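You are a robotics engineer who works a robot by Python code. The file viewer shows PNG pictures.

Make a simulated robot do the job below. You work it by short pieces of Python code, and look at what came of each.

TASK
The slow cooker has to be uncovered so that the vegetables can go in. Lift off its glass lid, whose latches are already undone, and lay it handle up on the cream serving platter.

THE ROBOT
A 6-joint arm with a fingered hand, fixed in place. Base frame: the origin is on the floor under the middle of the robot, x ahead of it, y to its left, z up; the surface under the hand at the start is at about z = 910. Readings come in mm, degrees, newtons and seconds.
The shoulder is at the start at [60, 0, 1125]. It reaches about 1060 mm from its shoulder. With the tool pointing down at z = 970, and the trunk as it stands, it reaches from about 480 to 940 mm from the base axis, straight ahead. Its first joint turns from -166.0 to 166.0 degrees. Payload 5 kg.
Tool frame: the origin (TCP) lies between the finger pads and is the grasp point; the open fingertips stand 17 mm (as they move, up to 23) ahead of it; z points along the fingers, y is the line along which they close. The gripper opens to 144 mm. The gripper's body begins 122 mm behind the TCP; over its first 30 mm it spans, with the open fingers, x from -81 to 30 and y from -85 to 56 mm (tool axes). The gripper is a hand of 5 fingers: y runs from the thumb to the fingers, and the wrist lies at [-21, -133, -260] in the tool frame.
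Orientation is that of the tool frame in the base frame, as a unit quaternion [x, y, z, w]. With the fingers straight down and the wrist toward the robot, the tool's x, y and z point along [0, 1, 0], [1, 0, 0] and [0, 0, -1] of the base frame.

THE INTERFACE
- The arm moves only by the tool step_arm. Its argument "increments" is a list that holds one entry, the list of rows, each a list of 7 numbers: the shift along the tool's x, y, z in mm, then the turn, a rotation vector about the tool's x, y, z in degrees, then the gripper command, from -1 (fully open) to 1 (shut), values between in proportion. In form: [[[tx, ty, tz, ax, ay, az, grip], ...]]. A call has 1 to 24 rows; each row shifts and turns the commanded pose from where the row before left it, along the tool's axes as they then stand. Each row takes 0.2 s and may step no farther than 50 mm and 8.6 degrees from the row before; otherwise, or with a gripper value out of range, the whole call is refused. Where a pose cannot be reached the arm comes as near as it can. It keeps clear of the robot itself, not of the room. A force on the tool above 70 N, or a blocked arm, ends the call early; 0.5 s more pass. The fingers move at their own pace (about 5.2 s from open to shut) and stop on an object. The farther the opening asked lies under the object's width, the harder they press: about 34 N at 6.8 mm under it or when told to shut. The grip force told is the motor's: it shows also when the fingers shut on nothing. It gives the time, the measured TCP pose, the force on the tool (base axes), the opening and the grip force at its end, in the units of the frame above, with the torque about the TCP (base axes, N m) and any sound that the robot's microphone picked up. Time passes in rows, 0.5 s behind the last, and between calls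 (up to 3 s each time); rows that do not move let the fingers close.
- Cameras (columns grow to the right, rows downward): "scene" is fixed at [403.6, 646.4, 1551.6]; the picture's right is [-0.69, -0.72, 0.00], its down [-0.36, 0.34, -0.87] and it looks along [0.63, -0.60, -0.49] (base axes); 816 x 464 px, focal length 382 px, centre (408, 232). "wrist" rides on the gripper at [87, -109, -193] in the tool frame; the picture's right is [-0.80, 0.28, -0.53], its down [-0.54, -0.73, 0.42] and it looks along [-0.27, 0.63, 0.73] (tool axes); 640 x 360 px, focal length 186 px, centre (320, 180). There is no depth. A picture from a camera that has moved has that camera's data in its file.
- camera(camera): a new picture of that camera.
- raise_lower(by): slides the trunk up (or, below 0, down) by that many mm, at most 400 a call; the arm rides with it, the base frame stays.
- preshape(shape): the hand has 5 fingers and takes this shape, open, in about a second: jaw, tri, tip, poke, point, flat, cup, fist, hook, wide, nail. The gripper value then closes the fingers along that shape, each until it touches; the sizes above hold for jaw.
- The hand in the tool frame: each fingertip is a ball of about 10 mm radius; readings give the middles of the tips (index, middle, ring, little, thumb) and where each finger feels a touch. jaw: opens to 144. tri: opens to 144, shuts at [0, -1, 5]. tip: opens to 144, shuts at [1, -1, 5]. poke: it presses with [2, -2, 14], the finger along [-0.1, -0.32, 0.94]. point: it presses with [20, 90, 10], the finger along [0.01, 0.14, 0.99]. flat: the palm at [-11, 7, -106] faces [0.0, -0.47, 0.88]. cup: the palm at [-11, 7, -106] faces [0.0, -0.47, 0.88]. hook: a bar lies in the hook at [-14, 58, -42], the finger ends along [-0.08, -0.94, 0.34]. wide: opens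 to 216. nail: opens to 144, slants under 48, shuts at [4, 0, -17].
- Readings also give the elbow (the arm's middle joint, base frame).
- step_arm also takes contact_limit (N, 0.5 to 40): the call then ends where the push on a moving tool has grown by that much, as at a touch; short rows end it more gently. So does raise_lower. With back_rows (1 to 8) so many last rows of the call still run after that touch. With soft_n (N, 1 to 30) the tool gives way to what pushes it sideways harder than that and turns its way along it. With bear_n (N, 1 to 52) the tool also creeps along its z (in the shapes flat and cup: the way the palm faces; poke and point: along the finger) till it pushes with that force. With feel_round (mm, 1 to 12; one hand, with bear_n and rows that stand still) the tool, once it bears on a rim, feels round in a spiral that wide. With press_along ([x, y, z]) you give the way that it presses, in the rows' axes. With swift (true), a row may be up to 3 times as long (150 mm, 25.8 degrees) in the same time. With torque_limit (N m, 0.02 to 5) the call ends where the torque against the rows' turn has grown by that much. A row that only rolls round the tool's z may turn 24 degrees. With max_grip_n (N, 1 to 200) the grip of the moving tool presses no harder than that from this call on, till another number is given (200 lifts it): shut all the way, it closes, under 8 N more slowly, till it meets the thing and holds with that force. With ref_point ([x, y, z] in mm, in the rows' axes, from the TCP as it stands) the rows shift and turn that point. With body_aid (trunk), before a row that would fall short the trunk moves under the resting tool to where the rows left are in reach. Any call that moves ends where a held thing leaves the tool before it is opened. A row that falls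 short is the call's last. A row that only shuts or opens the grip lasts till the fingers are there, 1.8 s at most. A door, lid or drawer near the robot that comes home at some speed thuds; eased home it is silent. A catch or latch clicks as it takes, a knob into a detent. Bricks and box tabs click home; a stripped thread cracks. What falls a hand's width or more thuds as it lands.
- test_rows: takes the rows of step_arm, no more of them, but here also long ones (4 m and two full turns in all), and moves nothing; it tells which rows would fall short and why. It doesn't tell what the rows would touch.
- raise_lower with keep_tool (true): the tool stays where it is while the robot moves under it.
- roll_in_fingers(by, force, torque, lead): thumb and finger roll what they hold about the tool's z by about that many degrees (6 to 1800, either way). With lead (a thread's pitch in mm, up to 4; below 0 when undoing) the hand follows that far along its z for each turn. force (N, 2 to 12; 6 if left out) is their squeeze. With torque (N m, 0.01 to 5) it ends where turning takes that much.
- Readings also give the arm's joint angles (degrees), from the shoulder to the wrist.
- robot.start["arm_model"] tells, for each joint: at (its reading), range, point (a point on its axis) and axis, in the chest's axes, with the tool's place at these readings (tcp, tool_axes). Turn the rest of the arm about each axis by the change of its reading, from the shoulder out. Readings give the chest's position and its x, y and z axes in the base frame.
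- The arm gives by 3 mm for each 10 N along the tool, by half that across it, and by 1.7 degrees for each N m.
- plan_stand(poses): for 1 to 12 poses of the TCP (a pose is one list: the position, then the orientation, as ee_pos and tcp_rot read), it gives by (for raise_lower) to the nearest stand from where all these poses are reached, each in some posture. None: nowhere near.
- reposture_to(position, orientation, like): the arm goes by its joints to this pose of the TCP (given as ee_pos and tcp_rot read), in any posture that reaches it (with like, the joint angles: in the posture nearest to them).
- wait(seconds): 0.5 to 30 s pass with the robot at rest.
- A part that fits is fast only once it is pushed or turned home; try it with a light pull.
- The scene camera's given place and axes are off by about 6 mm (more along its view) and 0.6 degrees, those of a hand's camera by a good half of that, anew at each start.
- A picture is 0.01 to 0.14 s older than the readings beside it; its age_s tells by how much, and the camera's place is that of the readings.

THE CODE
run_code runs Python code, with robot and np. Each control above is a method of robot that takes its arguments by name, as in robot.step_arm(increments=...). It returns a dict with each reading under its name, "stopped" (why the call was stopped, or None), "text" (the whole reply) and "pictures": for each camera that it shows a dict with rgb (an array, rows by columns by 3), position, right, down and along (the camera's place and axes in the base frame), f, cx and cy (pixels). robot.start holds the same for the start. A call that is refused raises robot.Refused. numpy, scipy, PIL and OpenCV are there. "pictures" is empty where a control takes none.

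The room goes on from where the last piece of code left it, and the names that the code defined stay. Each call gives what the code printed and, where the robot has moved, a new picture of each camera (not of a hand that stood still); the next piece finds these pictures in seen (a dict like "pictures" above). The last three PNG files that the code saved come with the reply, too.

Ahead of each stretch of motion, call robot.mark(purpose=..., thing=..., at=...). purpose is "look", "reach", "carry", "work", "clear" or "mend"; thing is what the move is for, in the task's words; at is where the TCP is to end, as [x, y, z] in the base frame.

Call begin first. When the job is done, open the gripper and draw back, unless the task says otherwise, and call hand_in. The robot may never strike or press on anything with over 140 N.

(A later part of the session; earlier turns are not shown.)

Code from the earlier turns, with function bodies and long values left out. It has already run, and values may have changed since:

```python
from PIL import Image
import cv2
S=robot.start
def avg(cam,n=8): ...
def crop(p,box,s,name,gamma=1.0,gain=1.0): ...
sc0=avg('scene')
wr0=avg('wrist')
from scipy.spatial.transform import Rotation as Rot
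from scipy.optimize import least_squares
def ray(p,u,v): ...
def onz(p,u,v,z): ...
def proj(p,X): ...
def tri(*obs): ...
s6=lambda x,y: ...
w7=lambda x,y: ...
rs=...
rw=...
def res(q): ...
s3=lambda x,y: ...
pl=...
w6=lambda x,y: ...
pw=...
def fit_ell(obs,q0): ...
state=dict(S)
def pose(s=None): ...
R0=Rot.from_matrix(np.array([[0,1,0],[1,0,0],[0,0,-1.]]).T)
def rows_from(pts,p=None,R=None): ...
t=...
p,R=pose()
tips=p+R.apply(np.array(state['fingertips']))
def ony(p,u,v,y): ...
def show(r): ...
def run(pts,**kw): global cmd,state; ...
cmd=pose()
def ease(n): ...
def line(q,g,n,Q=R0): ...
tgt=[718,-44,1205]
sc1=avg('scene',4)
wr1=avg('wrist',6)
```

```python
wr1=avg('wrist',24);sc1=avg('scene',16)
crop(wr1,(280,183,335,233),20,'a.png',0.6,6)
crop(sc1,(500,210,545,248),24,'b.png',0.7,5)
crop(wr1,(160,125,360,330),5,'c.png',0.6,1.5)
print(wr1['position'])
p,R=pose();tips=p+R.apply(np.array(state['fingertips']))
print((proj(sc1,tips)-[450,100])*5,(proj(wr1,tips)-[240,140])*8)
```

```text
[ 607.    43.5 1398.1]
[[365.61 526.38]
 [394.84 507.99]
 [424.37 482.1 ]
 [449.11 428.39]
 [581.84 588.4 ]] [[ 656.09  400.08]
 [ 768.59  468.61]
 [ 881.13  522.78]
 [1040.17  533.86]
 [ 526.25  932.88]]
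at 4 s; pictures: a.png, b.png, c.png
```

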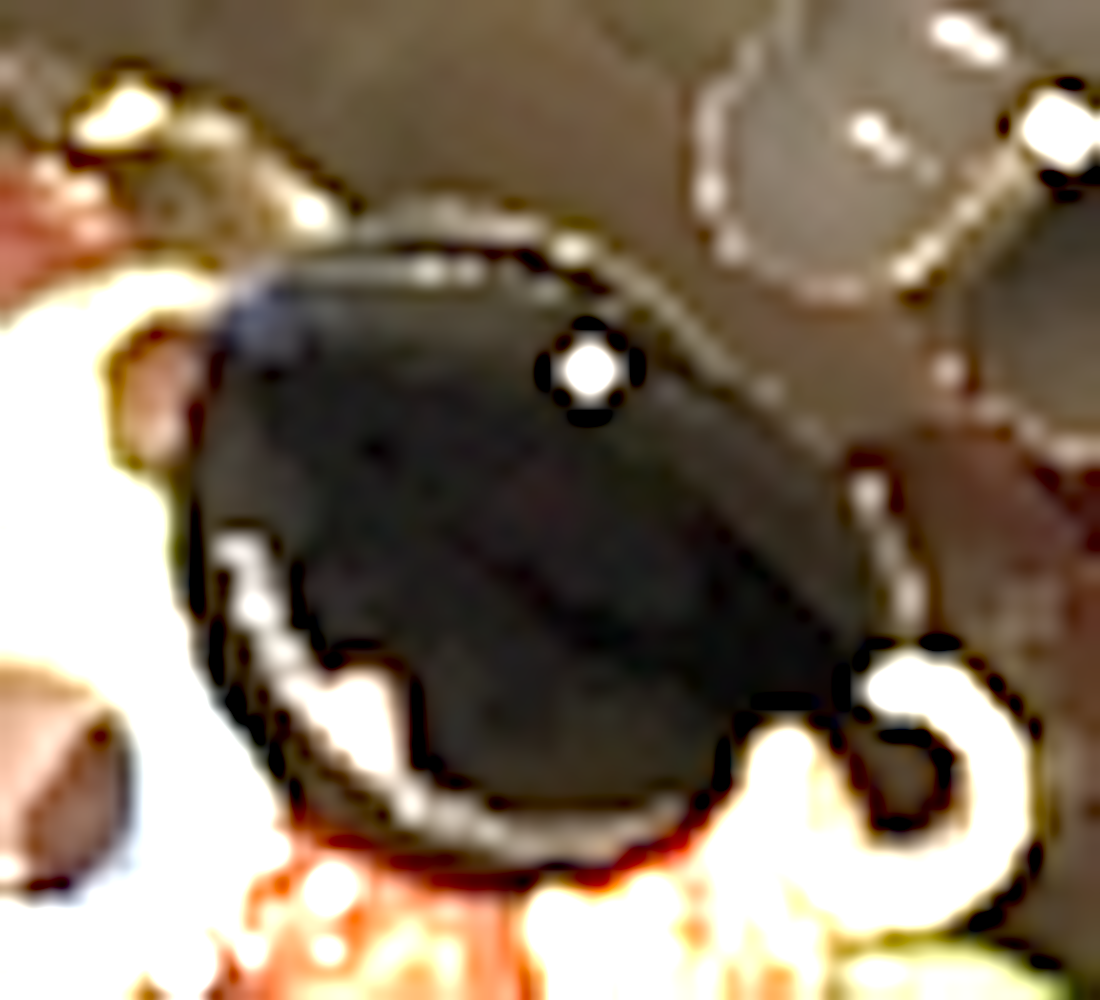

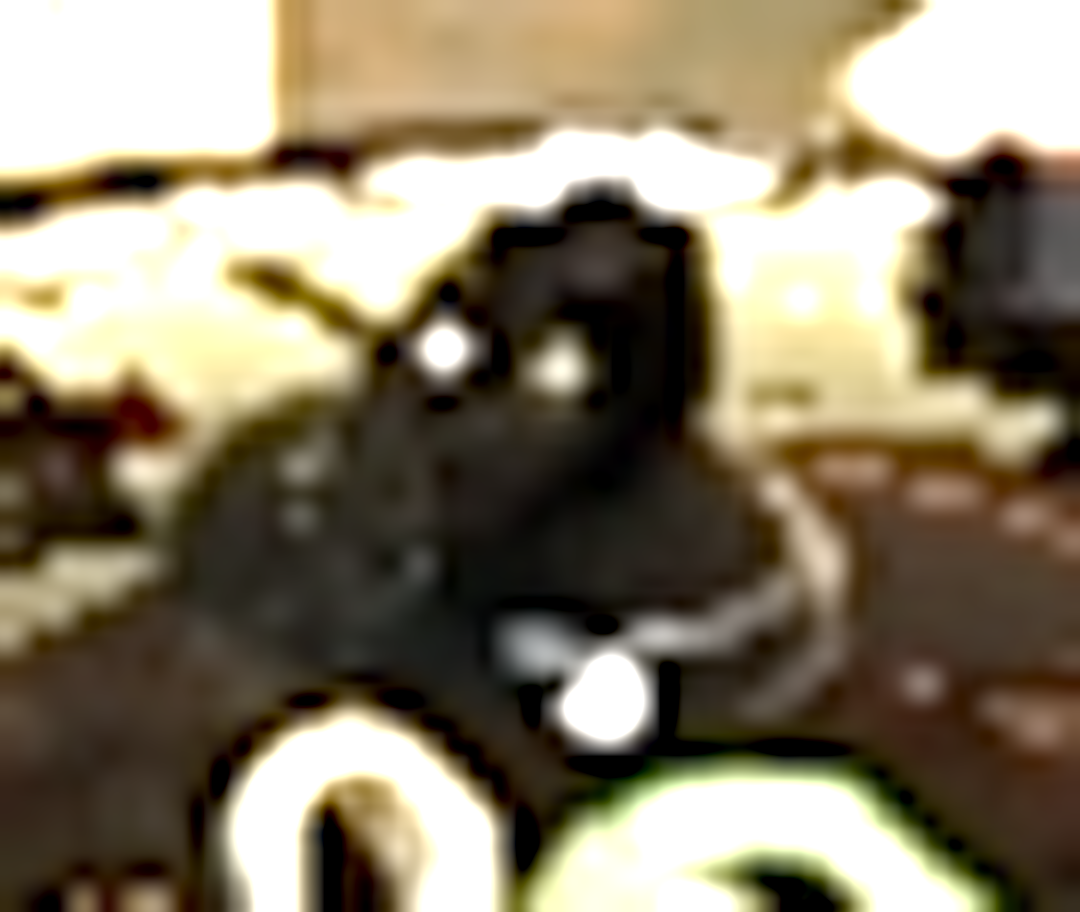

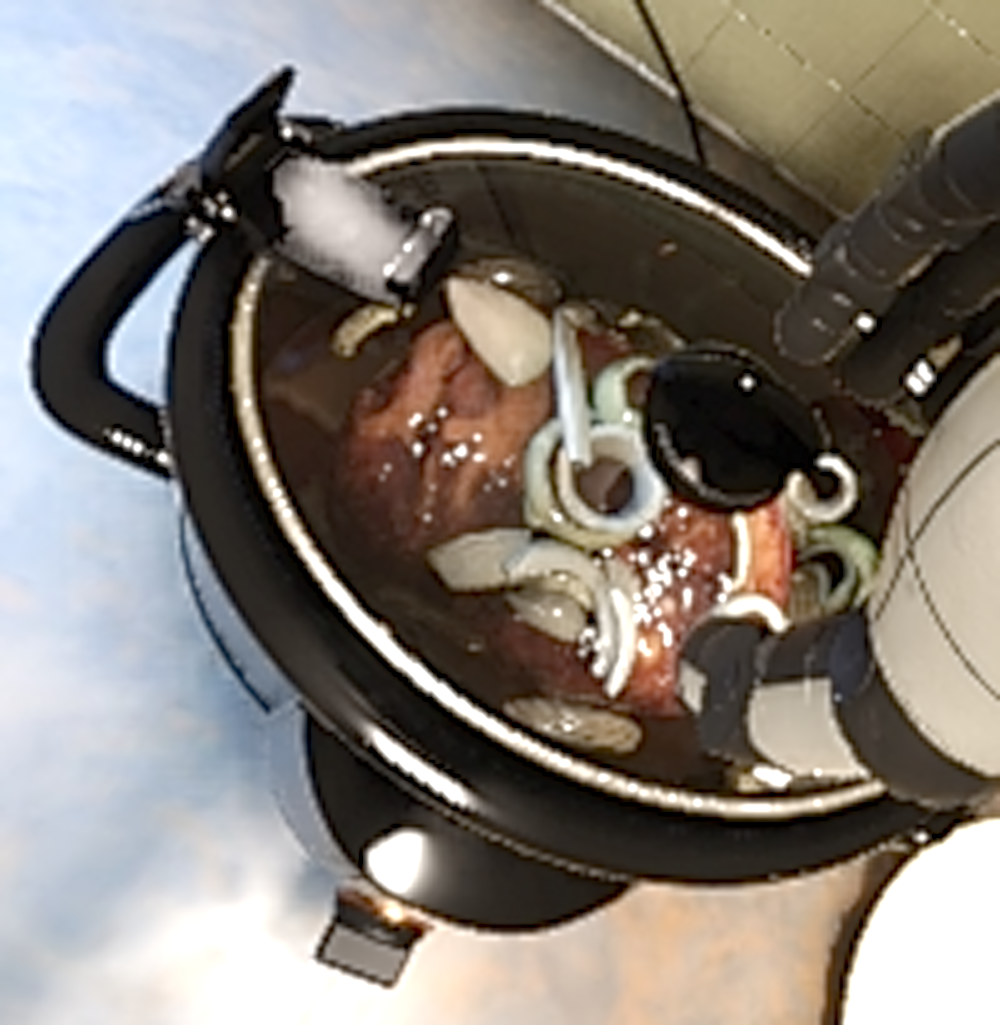

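```python
w5=lambda x,y:(wr1,160+x/5,125+y/5)
rw1=[(370,163),(440,149),(520,148),(600,165),(680,195),(750,232),(800,268),(255,275),(241,340),(250,420),(283,510),(340,592),(420,670),(510,735),(600,778),(690,803),(770,808),(860,795)]
q=fit_ell([w5(*x) for x in rw1]+[w7(*x) for x in rw],[750,-40,1090,100,140,0])
q=fit_ell([w5(*x) for x in rw1]+[s6(*x) for x in rs],[750,-40,1090,100,140,0])
print('onion2',tri(s6(541,398),w7(838,608),w5(826,487)),tri(w7(838,608),w5(826,487)))
print('socket',tri((sc0,368,224),(wr0,275,71),(wr1,283,81)))
print('dial',tri(w7(385,925),w5(365,950)))
w20=lambda x,y:(wr1,280+x/20,183+y/20)
s24=lambda x,y:(sc1,500+x/24,210+y/24)
w16=lambda x,y:(wr0,255+x/16,115+y/16)
def onx(p,u,v,x):
    o,d=ray(p,u,v); return o+d*(x-o[0])/d[0]
print('foot front highlights')
for z in (1125,1130,1135,1140):
    print(z)
    for obs in ([w20(*x) for x in [(235,550),(270,650),(340,740),(420,805),(520,845),(620,835),(680,805)]],[w16(*x) for x in [(375,530),(390,590),(460,660),(530,692),(600,692)]],[s24(*x) for x in [(530,640),(660,635),(760,605),(810,550),(770,480),(720,440)]]):
        print('  ',np.array([onz(*o,z)[:2] for o in obs]).round(0).tolist())
print('far end low',tri(w20(850,690),w16(680,665),s24(690,400)))
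print('far end top',tri(w20(880,520),w16(700,590),s24(640,220)))
print('top spec',tri(w20(590,368),w16(615,455),s24(443,348)))
print('near end',tri(w20(250,330),w16(385,440),s24(250,540)))
```

```text
[ 758.95  -46.41 1100.96  105.32  151.72   -0.04] -2.3664112630996925 [-1.25 -2.11 -1.54 -1.63 -1.05  0.19  0.25 -0.66 -0.23 -0.17  0.35 -0.07
 -0.72 -0.52 -0.61 -0.69 -1.11 -0.39  0.7   0.98  1.15  4.02  2.03 -2.55
 -1.58  1.31 -0.27  0.33  0.6   1.35  1.28 -0.43 -0.27 -0.37  1.36  1.
  0.78]
[ 764.68  -55.34 1094.46  109.17  160.51    0.03] 1.7796849316926593 [ 0.79  0.24  0.52 -0.6  -1.85 -2.86 -4.72 -0.38 -0.49 -0.72 -0.19 -0.29
 -0.44  0.21  0.37  0.2  -0.74 -1.44  2.78  2.64 -0.86 -0.63  2.61  3.89
 -1.65 -1.3   0.66  2.83  1.49  1.14 -0.68 -1.46 -1.22  1.27]
onion2 (array([ 819.54, -141.94, 1028.5 ]), [0.7, 1.0, 1.5]) (array([ 814.9 , -139.78, 1035.07]), [0.4, 0.4])
socket (array([1080.54,  133.87, 1094.95]), [1.0, 2.2, 2.6])
dial (array([595.85, -45.71, 990.81]), [1.2, 1.2])
foot front highlights
1125
   [[750.0, -29.0], [744.0, -35.0], [740.0, -44.0], [739.0, -52.0], [740.0, -62.0], [746.0, -70.0], [751.0, -74.0]]
   [[756.0, -27.0], [747.0, -34.0], [743.0, -49.0], [746.0, -62.0], [755.0, -72.0]]
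   [[755.0, -42.0], [747.0, -52.0], [743.0, -63.0], [745.0, -76.0], [755.0, -85.0], [763.0, -89.0]]
1130
   [[748.0, -28.0], [742.0, -34.0], [738.0, -42.0], [736.0, -51.0], [738.0, -60.0], [743.0, -68.0], [748.0, -72.0]]
   [[752.0, -27.0], [743.0, -34.0], [739.0, -49.0], [742.0, -61.0], [750.0, -71.0]]
   [[751.0, -34.0], [743.0, -43.0], [739.0, -55.0], [741.0, -67.0], [751.0, -77.0], [758.0, -80.0]]
1135
   [[745.0, -26.0], [739.0, -32.0], [735.0, -41.0], [734.0, -49.0], [735.0, -58.0], [741.0, -66.0], [746.0, -70.0]]
   [[747.0, -27.0], [739.0, -34.0], [735.0, -49.0], [737.0, -61.0], [746.0, -71.0]]
   [[746.0, -26.0], [739.0, -35.0], [735.0, -47.0], [737.0, -59.0], [747.0, -68.0], [754.0, -72.0]]
1140
   [[742.0, -25.0], [736.0, -31.0], [733.0, -39.0], [732.0, -47.0], [733.0, -56.0], [738.0, -64.0], [743.0, -68.0]]
   [[743.0, -27.0], [734.0, -34.0], [730.0, -49.0], [733.0, -60.0], [742.0, -70.0]]
   [[742.0, -18.0], [735.0, -27.0], [731.0, -38.0], [733.0, -50.0], [743.0, -59.0], [750.0, -63.0]]
far end low (array([ 763.2 ,  -81.19, 1133.07]), [1.6, 1.0, 1.0])
far end top (array([ 767.25,  -73.8 , 1150.65]), [2.9, 3.2, 1.7])
top spec (array([ 772.58,  -48.17, 1148.1 ]), [4.7, 6.1, 1.8])
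near end (array([ 767.21,  -19.69, 1134.86]), [3.7, 1.7, 5.3])
at 4 s; pictures: none, as the robot has not moved
```

```python
for x in (755,761,768):
    print(x)
    for obs in ([w20(*x) for x in [(220,330),(280,275),(430,268),(550,290),(680,340),(770,390),(865,480),(910,600)]],[w16(*x) for x in [(360,445),(420,392),(520,392),(615,440),(690,520),(712,630),(680,670)]],[s24(*x) for x in [(180,540),(300,400),(380,340),(490,220),(600,190),(700,230),(715,380)]]):
        print('  ',np.array([onx(*o,x)[1:] for o in obs]).round(0).tolist())
def overlay(p,box,s,name,curves,gamma=0.6,gain=4):
    crop(p,box,s,name,gamma,gain);im=np.array(Image.open(name))
    for C,col in curves:
        uv=((proj(p,C)-box[:2])*s).round().astype(np.int32)
        cv2.polylines(im,[uv],False,col,1,cv2.LINE_AA)
    Image.fromarray(im).save(name)
th=np.linspace(0,2*np.pi,80);c=np.array([761,-47,0.])
circ=lambda r,z:c+np.stack([r*np.cos(th),r*np.sin(th),z+0*th],1)
h=np.linspace(0,np.pi,40)
fin=lambda dx:c+np.vstack([np.stack([dx+0*h,33*np.cos(h),1133+23*np.sin(h)**.7],1),[[dx,33,1133]]])
cur=[(circ(27,1131),(255,0,0)),(fin(-7),(0,255,0)),(fin(7),(0,200,255))]
overlay(wr1,(280,183,335,233),16,'a.png',cur);overlay(sc1,(500,210,545,248),20,'b.png',cur);overlay(wr0,(270,130,310,168),20,'c.png',cur)
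```

```text
755
   [[-15.0, 1146.0], [-15.0, 1158.0], [-22.0, 1169.0], [-29.0, 1175.0], [-39.0, 1179.0], [-47.0, 1180.0], [-58.0, 1176.0], [-70.0, 1166.0]]
   [[-17.0, 1141.0], [-21.0, 1159.0], [-33.0, 1172.0], [-49.0, 1175.0], [-65.0, 1171.0], [-79.0, 1153.0], [-80.0, 1141.0]]
   [[23.0, 1161.0], [6.0, 1169.0], [-6.0, 1170.0], [-22.0, 1176.0], [-42.0, 1172.0], [-62.0, 1160.0], [-70.0, 1142.0]]
761
   [[-17.0, 1136.0], [-17.0, 1148.0], [-25.0, 1160.0], [-32.0, 1166.0], [-42.0, 1170.0], [-50.0, 1171.0], [-62.0, 1168.0], [-74.0, 1156.0]]
   [[-17.0, 1135.0], [-20.0, 1153.0], [-33.0, 1166.0], [-49.0, 1170.0], [-66.0, 1165.0], [-80.0, 1147.0], [-80.0, 1134.0]]
   [[12.0, 1155.0], [-5.0, 1162.0], [-17.0, 1163.0], [-34.0, 1169.0], [-53.0, 1165.0], [-74.0, 1154.0], [-82.0, 1135.0]]
768
   [[-20.0, 1124.0], [-20.0, 1136.0], [-28.0, 1149.0], [-36.0, 1156.0], [-46.0, 1160.0], [-55.0, 1161.0], [-67.0, 1157.0], [-80.0, 1145.0]]
   [[-17.0, 1127.0], [-20.0, 1146.0], [-33.0, 1159.0], [-50.0, 1163.0], [-67.0, 1158.0], [-81.0, 1139.0], [-82.0, 1126.0]]
   [[-0.0, 1147.0], [-18.0, 1154.0], [-30.0, 1156.0], [-47.0, 1162.0], [-67.0, 1158.0], [-88.0, 1146.0], [-97.0, 1126.0]]
at 4 s; pictures: a.png, b.png, c.png
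```

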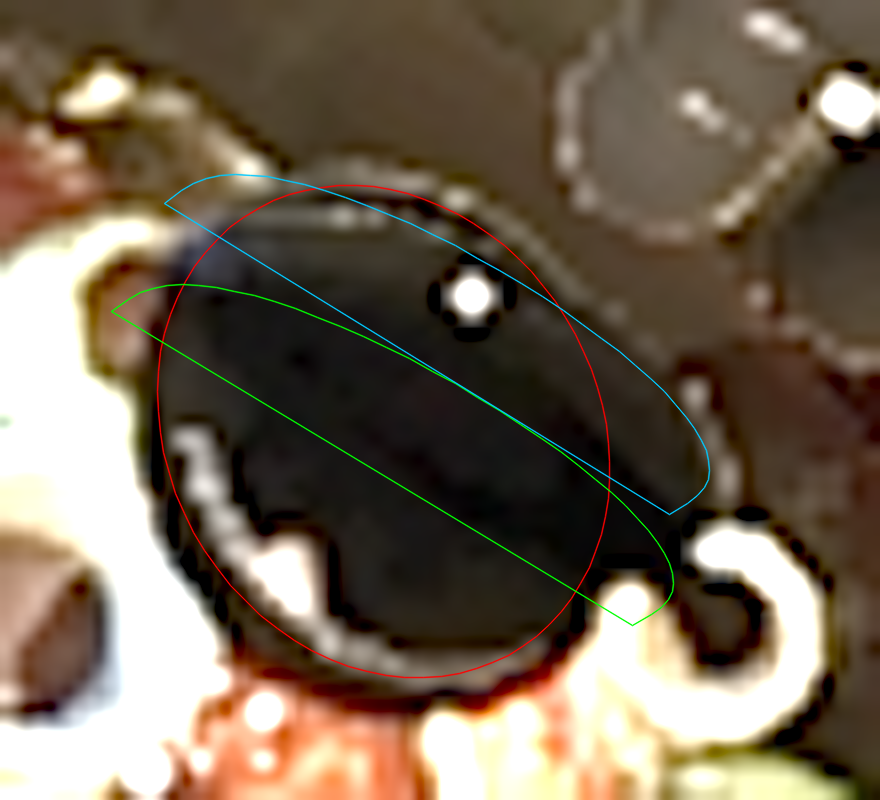

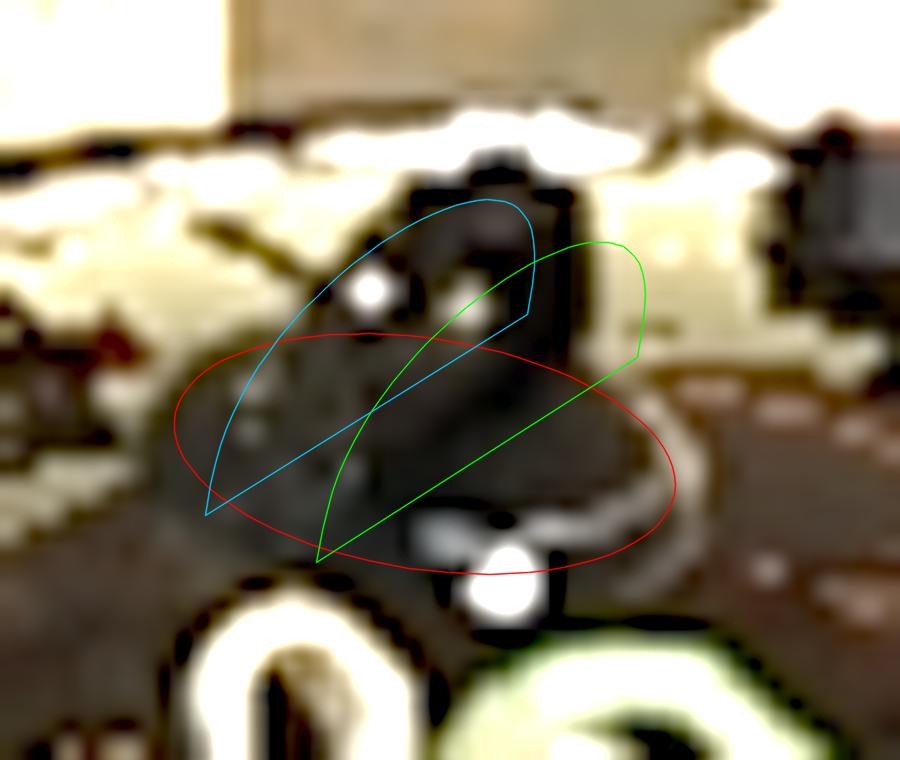

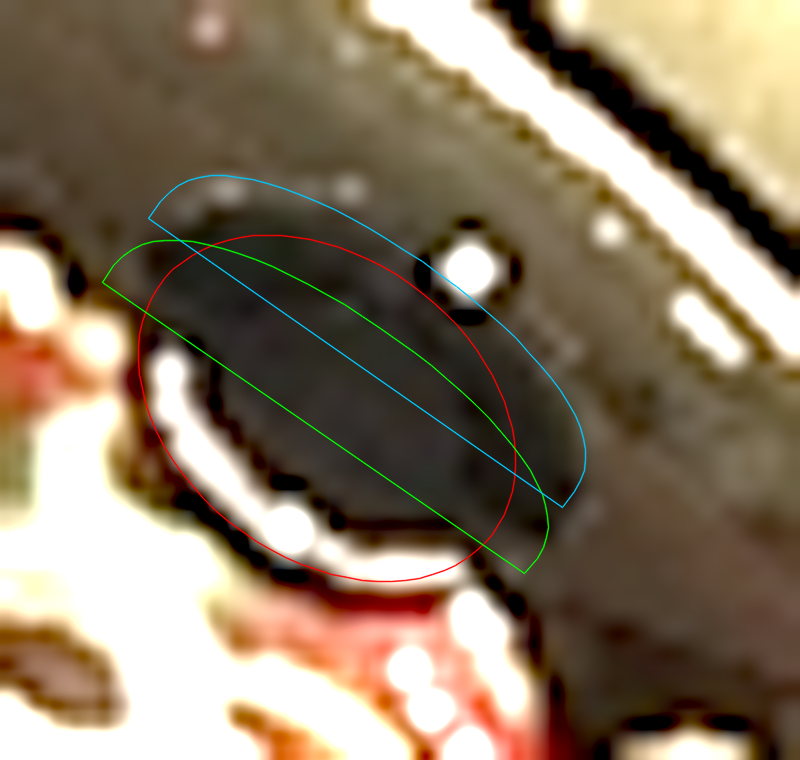

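```python
def bez(ctrl,n,g,Q=R0):
    out=[]
    for s in ease(n):
        P=[cmd[0]]+[np.array(c,float) for c in ctrl]
        while len(P)>1: P=[a+(b-a)*s for a,b in zip(P,P[1:])]
        out.append((P[0],Q,g))
    return out
cmd=(pose()[0],R0)
tgt=[761,-45,1154]
robot.mark(purpose='reach',thing='glass lid handle',at=tgt)
r=run(bez([(759,-45,1198),tgt],10,0.33),contact_limit=6)
sc2=avg('scene',8);wr2=avg('wrist',16)
overlay(wr2,(280,180,360,260),12,'a.png',cur,0.6,5)
crop(wr2,(280,180,360,260),12,'b.png',0.6,6)
crop(sc2,(485,185,565,255),14,'c.png',0.6,4)
```

```text
time_s: 7.2
ee_pos: [760.8, -45.5, 1152.2]
tcp_rot: [0.708, 0.706, 0.0, 0.0]
ft_force: [-0.2, -0.4, -0.3]
moment: [0.03, -0.01, 0.01]
grip_width: 46.6
gripper_force: 0.0
shape: jaw
fingertips: [[7.5, 34.4, 6.2], [-15.1, 33.8, 5.2], [-39.3, 34.8, 0.7], [-60.3, 38.0, -17.9], [0.1, -35.1, 4.3]]
joint angles: [6.7, 20.2, 0.0, 79.3, -7.7, 51.1, -23.0]
elbow: [219.2, -17.2, 1442.4]
joints allow a turn about the tool's z of: [100.0, -70.0]
trunk travel left (down, up): [-534.0, 56.0]
chest position: [2.5, 0.0, 1125.2]
chest axes: [[1.0, 0.0, -0.0013], [0.0, 1.0, -0.0002], [0.0013, 0.0002, 1.0]]
at 7 s; pictures: scene, wrist, a.png, b.png, c.png
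```

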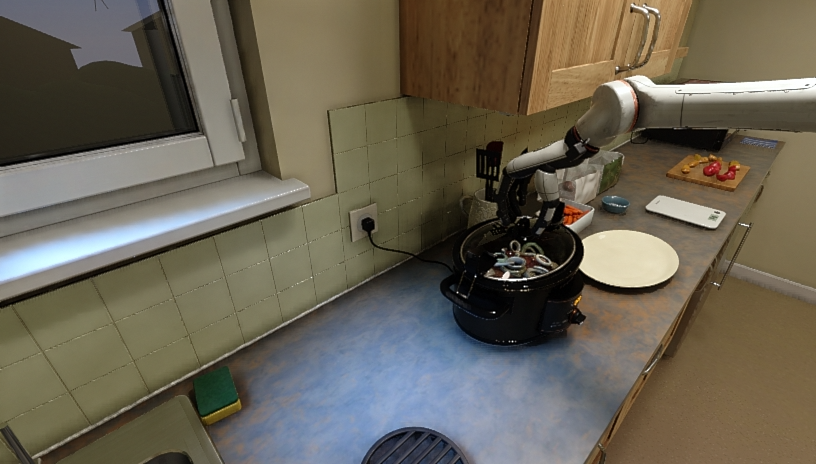

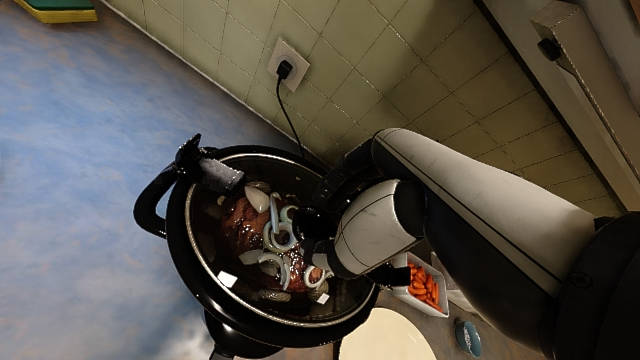

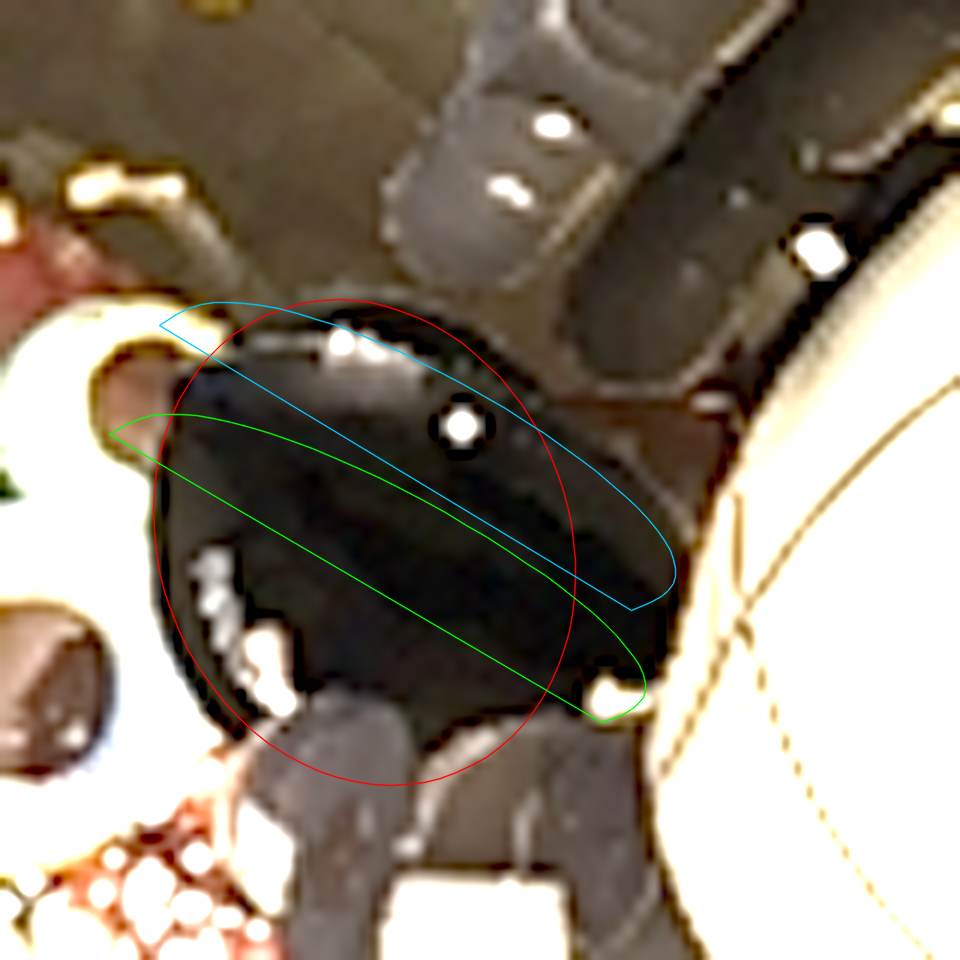

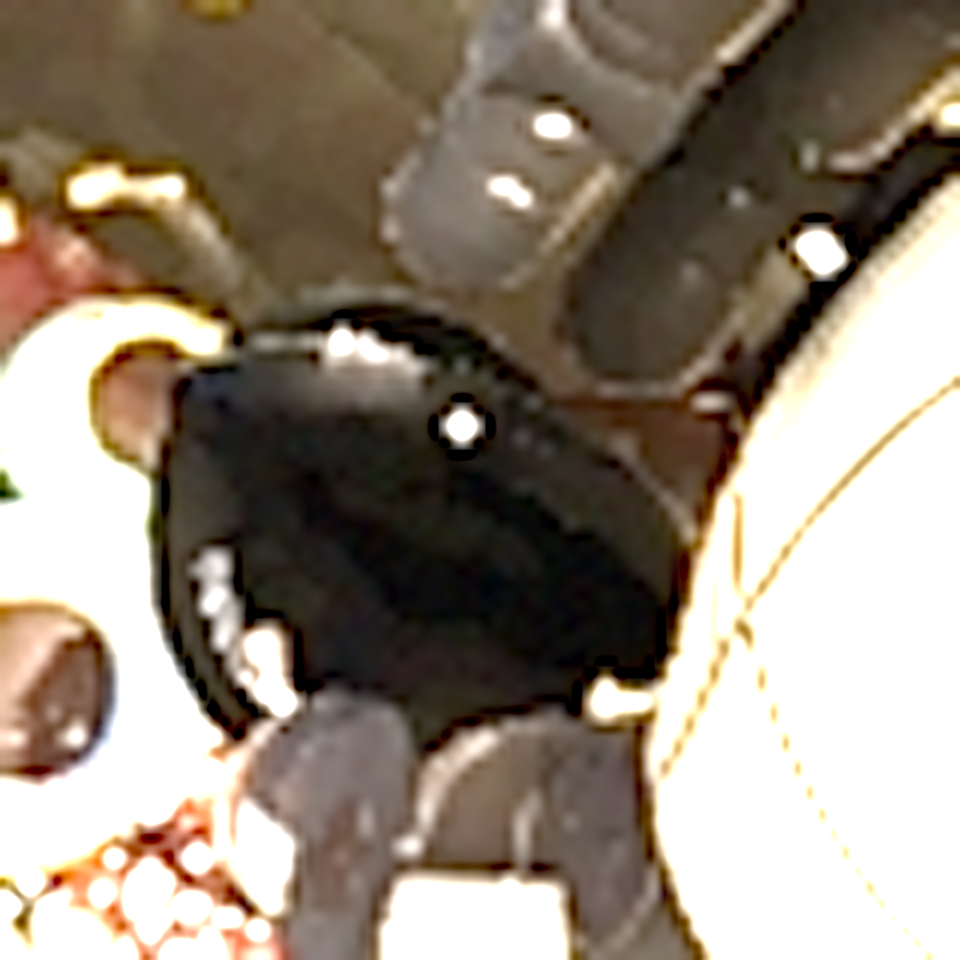

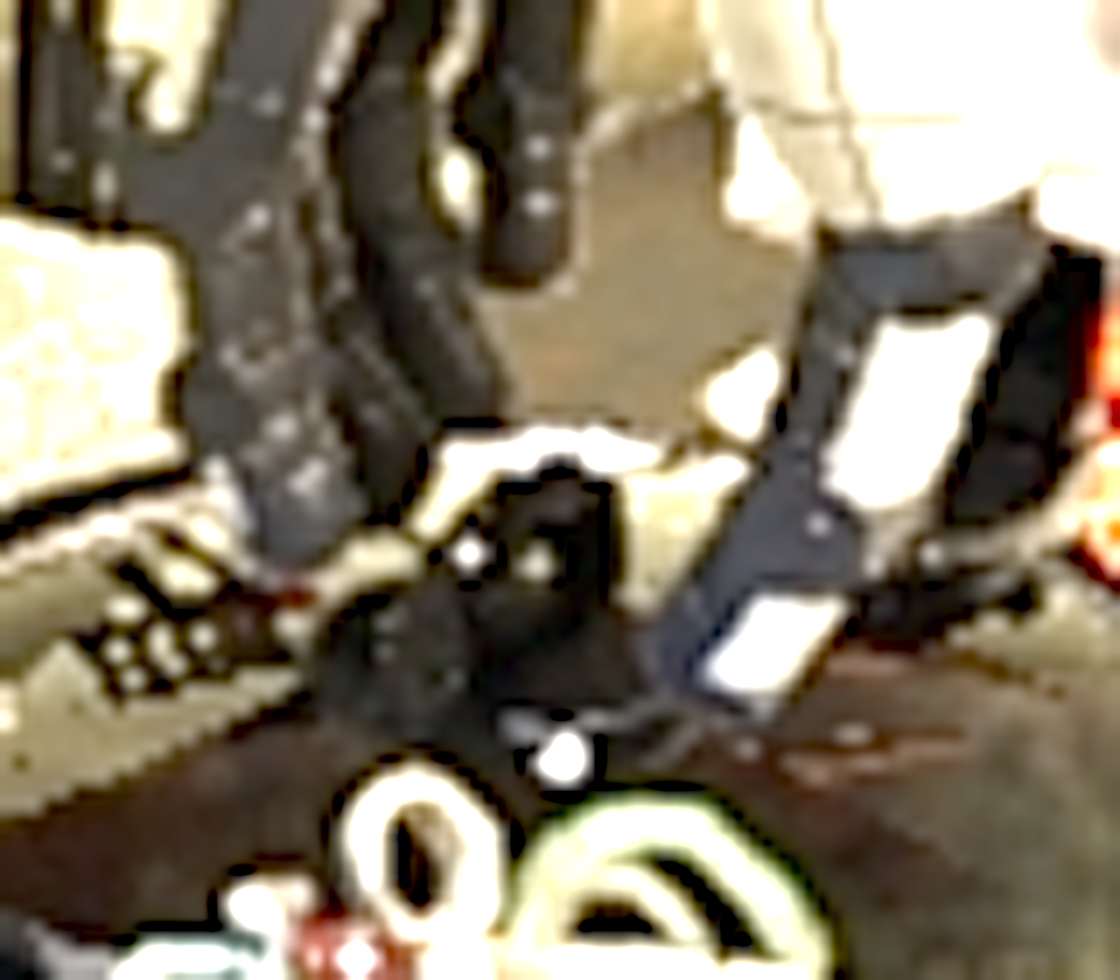

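```python
p,R=pose();tips=p+R.apply(np.array(state['fingertips']));print(tips)
print((proj(sc2,tips)-[485,185])*14,(proj(wr2,tips)-[280,180])*12)
w12=lambda x,y:(wr2,280+x/12,180+y/12)
s14=lambda x,y:(sc2,485+x/14,185+y/14)
print('index',tri(w12(465,210),s14(295,525)),'thumb',tri(w12(335,775),s14(700,655)))
print('near end',tri(w12(195,385),w20(250,320),w16(385,440)))
print('spec',tri(w12(462,425),w20(590,368),w16(615,455)))
for x in (755,761,768):
    print(x,np.array([onx(*w12(*o),x)[1:] for o in [(180,375),(260,345),(350,335),(450,370),(540,410),(620,455),(690,530),(660,670),(600,675)]]).round(0).tolist())
# outer foot outline
for z in (1118,1124,1130):
    print(z)
    for obs in ([w12(*x) for x in [(158,480),(155,570),(180,670),(235,740),(290,312),(370,292),(450,315),(520,375)]],[w20(*x) for x in [(185,480),(195,620),(250,750),(320,830),(420,872),(540,885),(650,850),(730,780),(370,230),(470,215),(570,245),(660,305)]]):
        P=np.array([onz(*o,z)[:2] for o in obs]);f=least_squares(lambda q:np.hypot(*(P-q[:2]).T)-q[2],[760,-47,28]);print(f.x,np.abs(f.fun).max())
```

```text
[[ 795.22  -38.1  1146.  ]
 [ 794.56  -60.7  1147.  ]
 [ 795.49  -84.9  1151.5 ]
 [ 798.63 -105.91 1170.1 ]
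 [ 725.7   -45.3  1147.9 ]]
[[302.03 527.05]
 [384.58 477.63]
 [464.64 404.54]
 [533.03 259.03]
 [718.36 655.28]] [[ 471.4   201.36]
 [ 628.01  302.94]
 [ 810.46  387.69]
 [1055.41  407.99]
 [ 332.72  801.64]]
index (array([ 795.48,  -37.99, 1145.47]), [1.1, 1.1]) thumb (array([ 728.52,  -45.03, 1146.94]), [0.0, 0.0])
near end (array([ 762.43,  -19.39, 1136.96]), [0.5, 0.4, 0.6])
spec (array([ 770.56,  -46.92, 1149.75]), [3.3, 3.8, 6.9])
755 [[-14.0, 1150.0], [-16.0, 1163.0], [-20.0, 1174.0], [-29.0, 1178.0], [-38.0, 1180.0], [-47.0, 1181.0], [-59.0, 1176.0], [-76.0, 1149.0], [-74.0, 1141.0]]
761 [[-17.0, 1139.0], [-19.0, 1153.0], [-24.0, 1164.0], [-33.0, 1168.0], [-43.0, 1171.0], [-52.0, 1171.0], [-65.0, 1166.0], [-83.0, 1137.0], [-81.0, 1129.0]]
768 [[-21.0, 1126.0], [-23.0, 1141.0], [-28.0, 1152.0], [-38.0, 1157.0], [-48.0, 1159.0], [-58.0, 1160.0], [-72.0, 1155.0], [-91.0, 1124.0], [-89.0, 1115.0]]
1118
[767.03 -55.68  31.41] 0.6541169760046124
[767.66 -52.16  30.89] 1.3773582338123092
1124
[763.98 -53.08  30.58] 0.6368198757042123
[764.22 -50.11  30.23] 1.3478539772638278
1130
[760.93 -50.48  29.75] 0.6195228133350597
[760.78 -48.06  29.57] 1.318349769058969
at 7 s; pictures: none, as the robot has not moved
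```

```python
tgt=[762,-46.5,1154]
robot.mark(purpose='reach',thing='glass lid handle',at=tgt)
r=run(line(tgt,1.0,3)+[(tgt,R0,1.0)]*6)
sc3=avg('scene',6);wr3=avg('wrist',10)
crop(wr3,(280,180,360,260),12,'b.png',0.6,6)
crop(sc3,(485,185,565,255),14,'c.png',0.6,4)
```

```text
time_s: 10.9
ee_pos: [763.1, -46.7, 1152.1]
tcp_rot: [0.706, 0.708, 0.001, -0.001]
ft_force: [-1.5, 2.2, 0.2]
mean force: [-1.34, 0.92, 0.0]
moment: [0.04, -0.1, 0.14]
grip_width: 2.9
gripper_force: 34.0
shape: jaw
fingertips: [[7.5, 11.8, 5.7], [-15.2, 13.0, 5.3], [-39.3, 7.3, -0.5], [-59.8, 11.0, -17.6], [0.1, -10.8, 3.2]]
touch: [[6.8, 4.9, 6.6], [-14.9, 4.5, 3.6], [-32.8, 3.4, 3.1], -, [-0.2, -2.7, 3.0]]
joint angles: [6.9, 20.4, 0.0, 79.2, -7.0, 50.8, -23.6]
elbow: [216.4, -16.4, 1441.7]
joints allow a turn about the tool's z of: [100.0, -70.0]
trunk travel left (down, up): [-534.0, 56.0]
chest position: [2.4, 0.2, 1125.2]
chest axes: [[1.0, 0.0001, -0.0013], [-0.0001, 1.0, -0.0004], [0.0013, 0.0004, 1.0]]
at 11 s; pictures: scene, wrist, b.png, c.png
```

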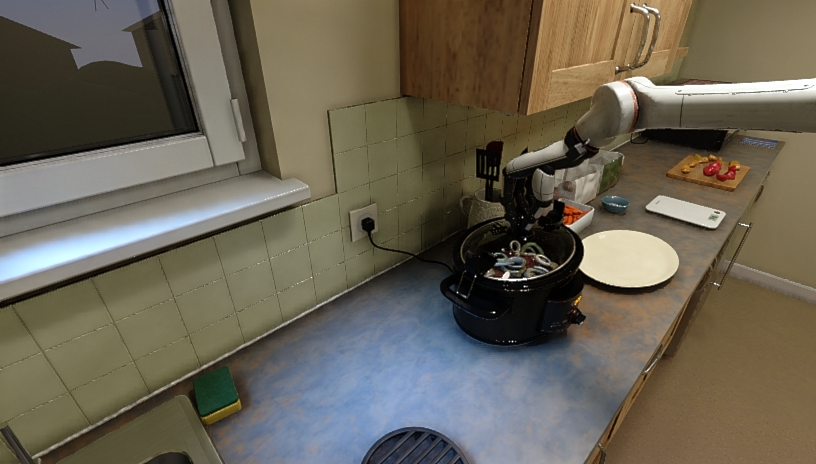

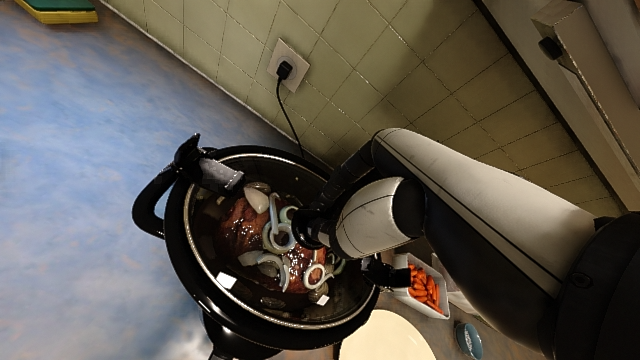

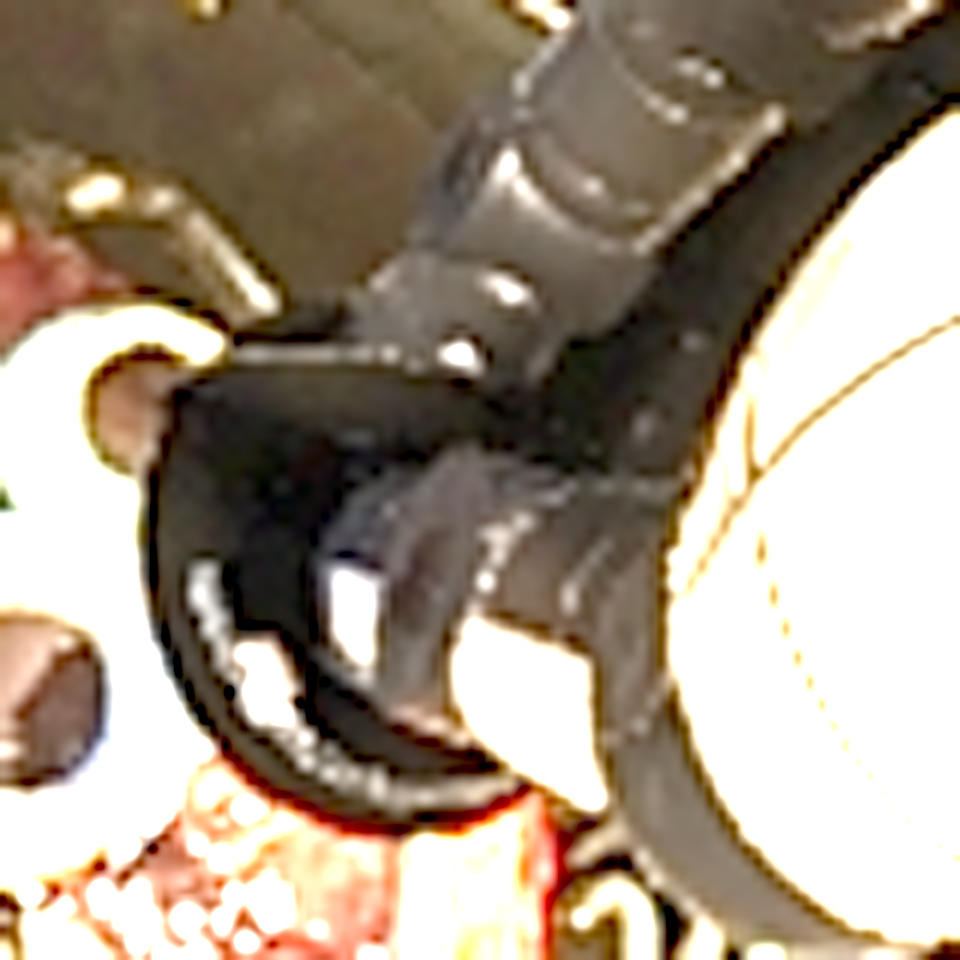

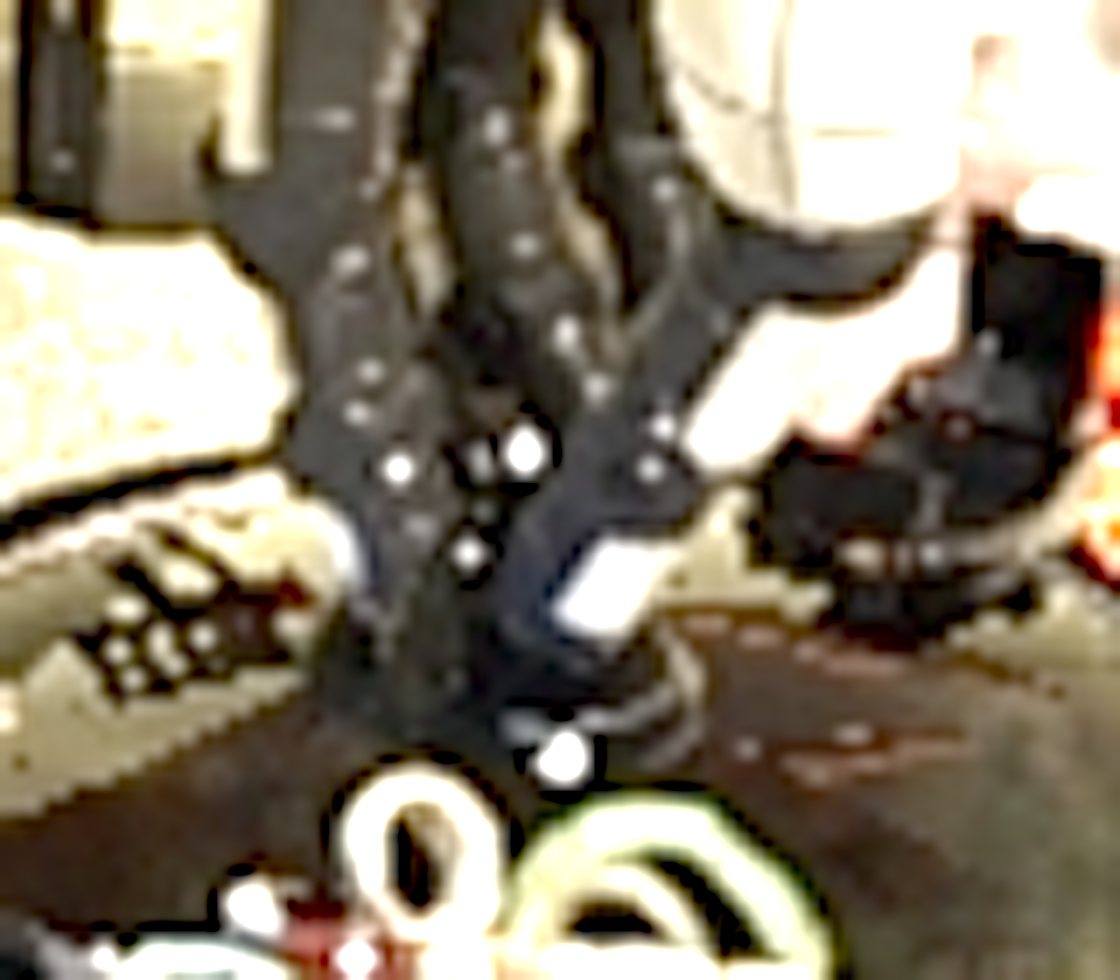

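```python
tgt=[762,-46.5,1190]
robot.mark(purpose='carry',thing='glass lid',at=tgt)
r=run(line(tgt,1.0,8))
sc4=avg('scene',6);wr4=avg('wrist',6)
crop(wr4,(130,110,450,360),4,'b.png',0.6,2)
crop(sc4,(425,80,645,360),4,'c.png',0.6,1.5)
```

```text
time_s: 13.0
ee_pos: [762.2, -44.1, 1188.4]
tcp_rot: [0.708, 0.706, 0.001, 0.0]
ft_force: [0.1, -0.2, -8.1]
moment: [-0.02, -0.04, 0.02]
grip_width: 2.6
gripper_force: 33.8
shape: jaw
fingertips: [[7.3, 14.1, 5.8], [-15.2, 13.0, 5.3], [-39.2, 4.8, -0.3], [-59.8, 11.0, -17.6], [1.3, -7.5, 3.1]]
touch: [[7.0, 7.0, 6.0], [-14.9, 6.0, 5.4], [-32.8, 2.7, 6.0], -, [-0.2, -0.9, 3.0]]
joint angles: [6.7, 20.2, 0.0, 74.3, -9.8, 56.9, -24.0]
elbow: [218.0, -18.2, 1443.2]
joints allow a turn about the tool's z of: [90.0, -60.0]
trunk travel left (down, up): [-534.0, 56.0]
chest position: [2.4, -0.4, 1123.5]
chest axes: [[1.0, 0.0, -0.0019], [0.0, 1.0, -0.0002], [0.0019, 0.0002, 1.0]]
at 13 s; pictures: scene, wrist, b.png, c.png
```

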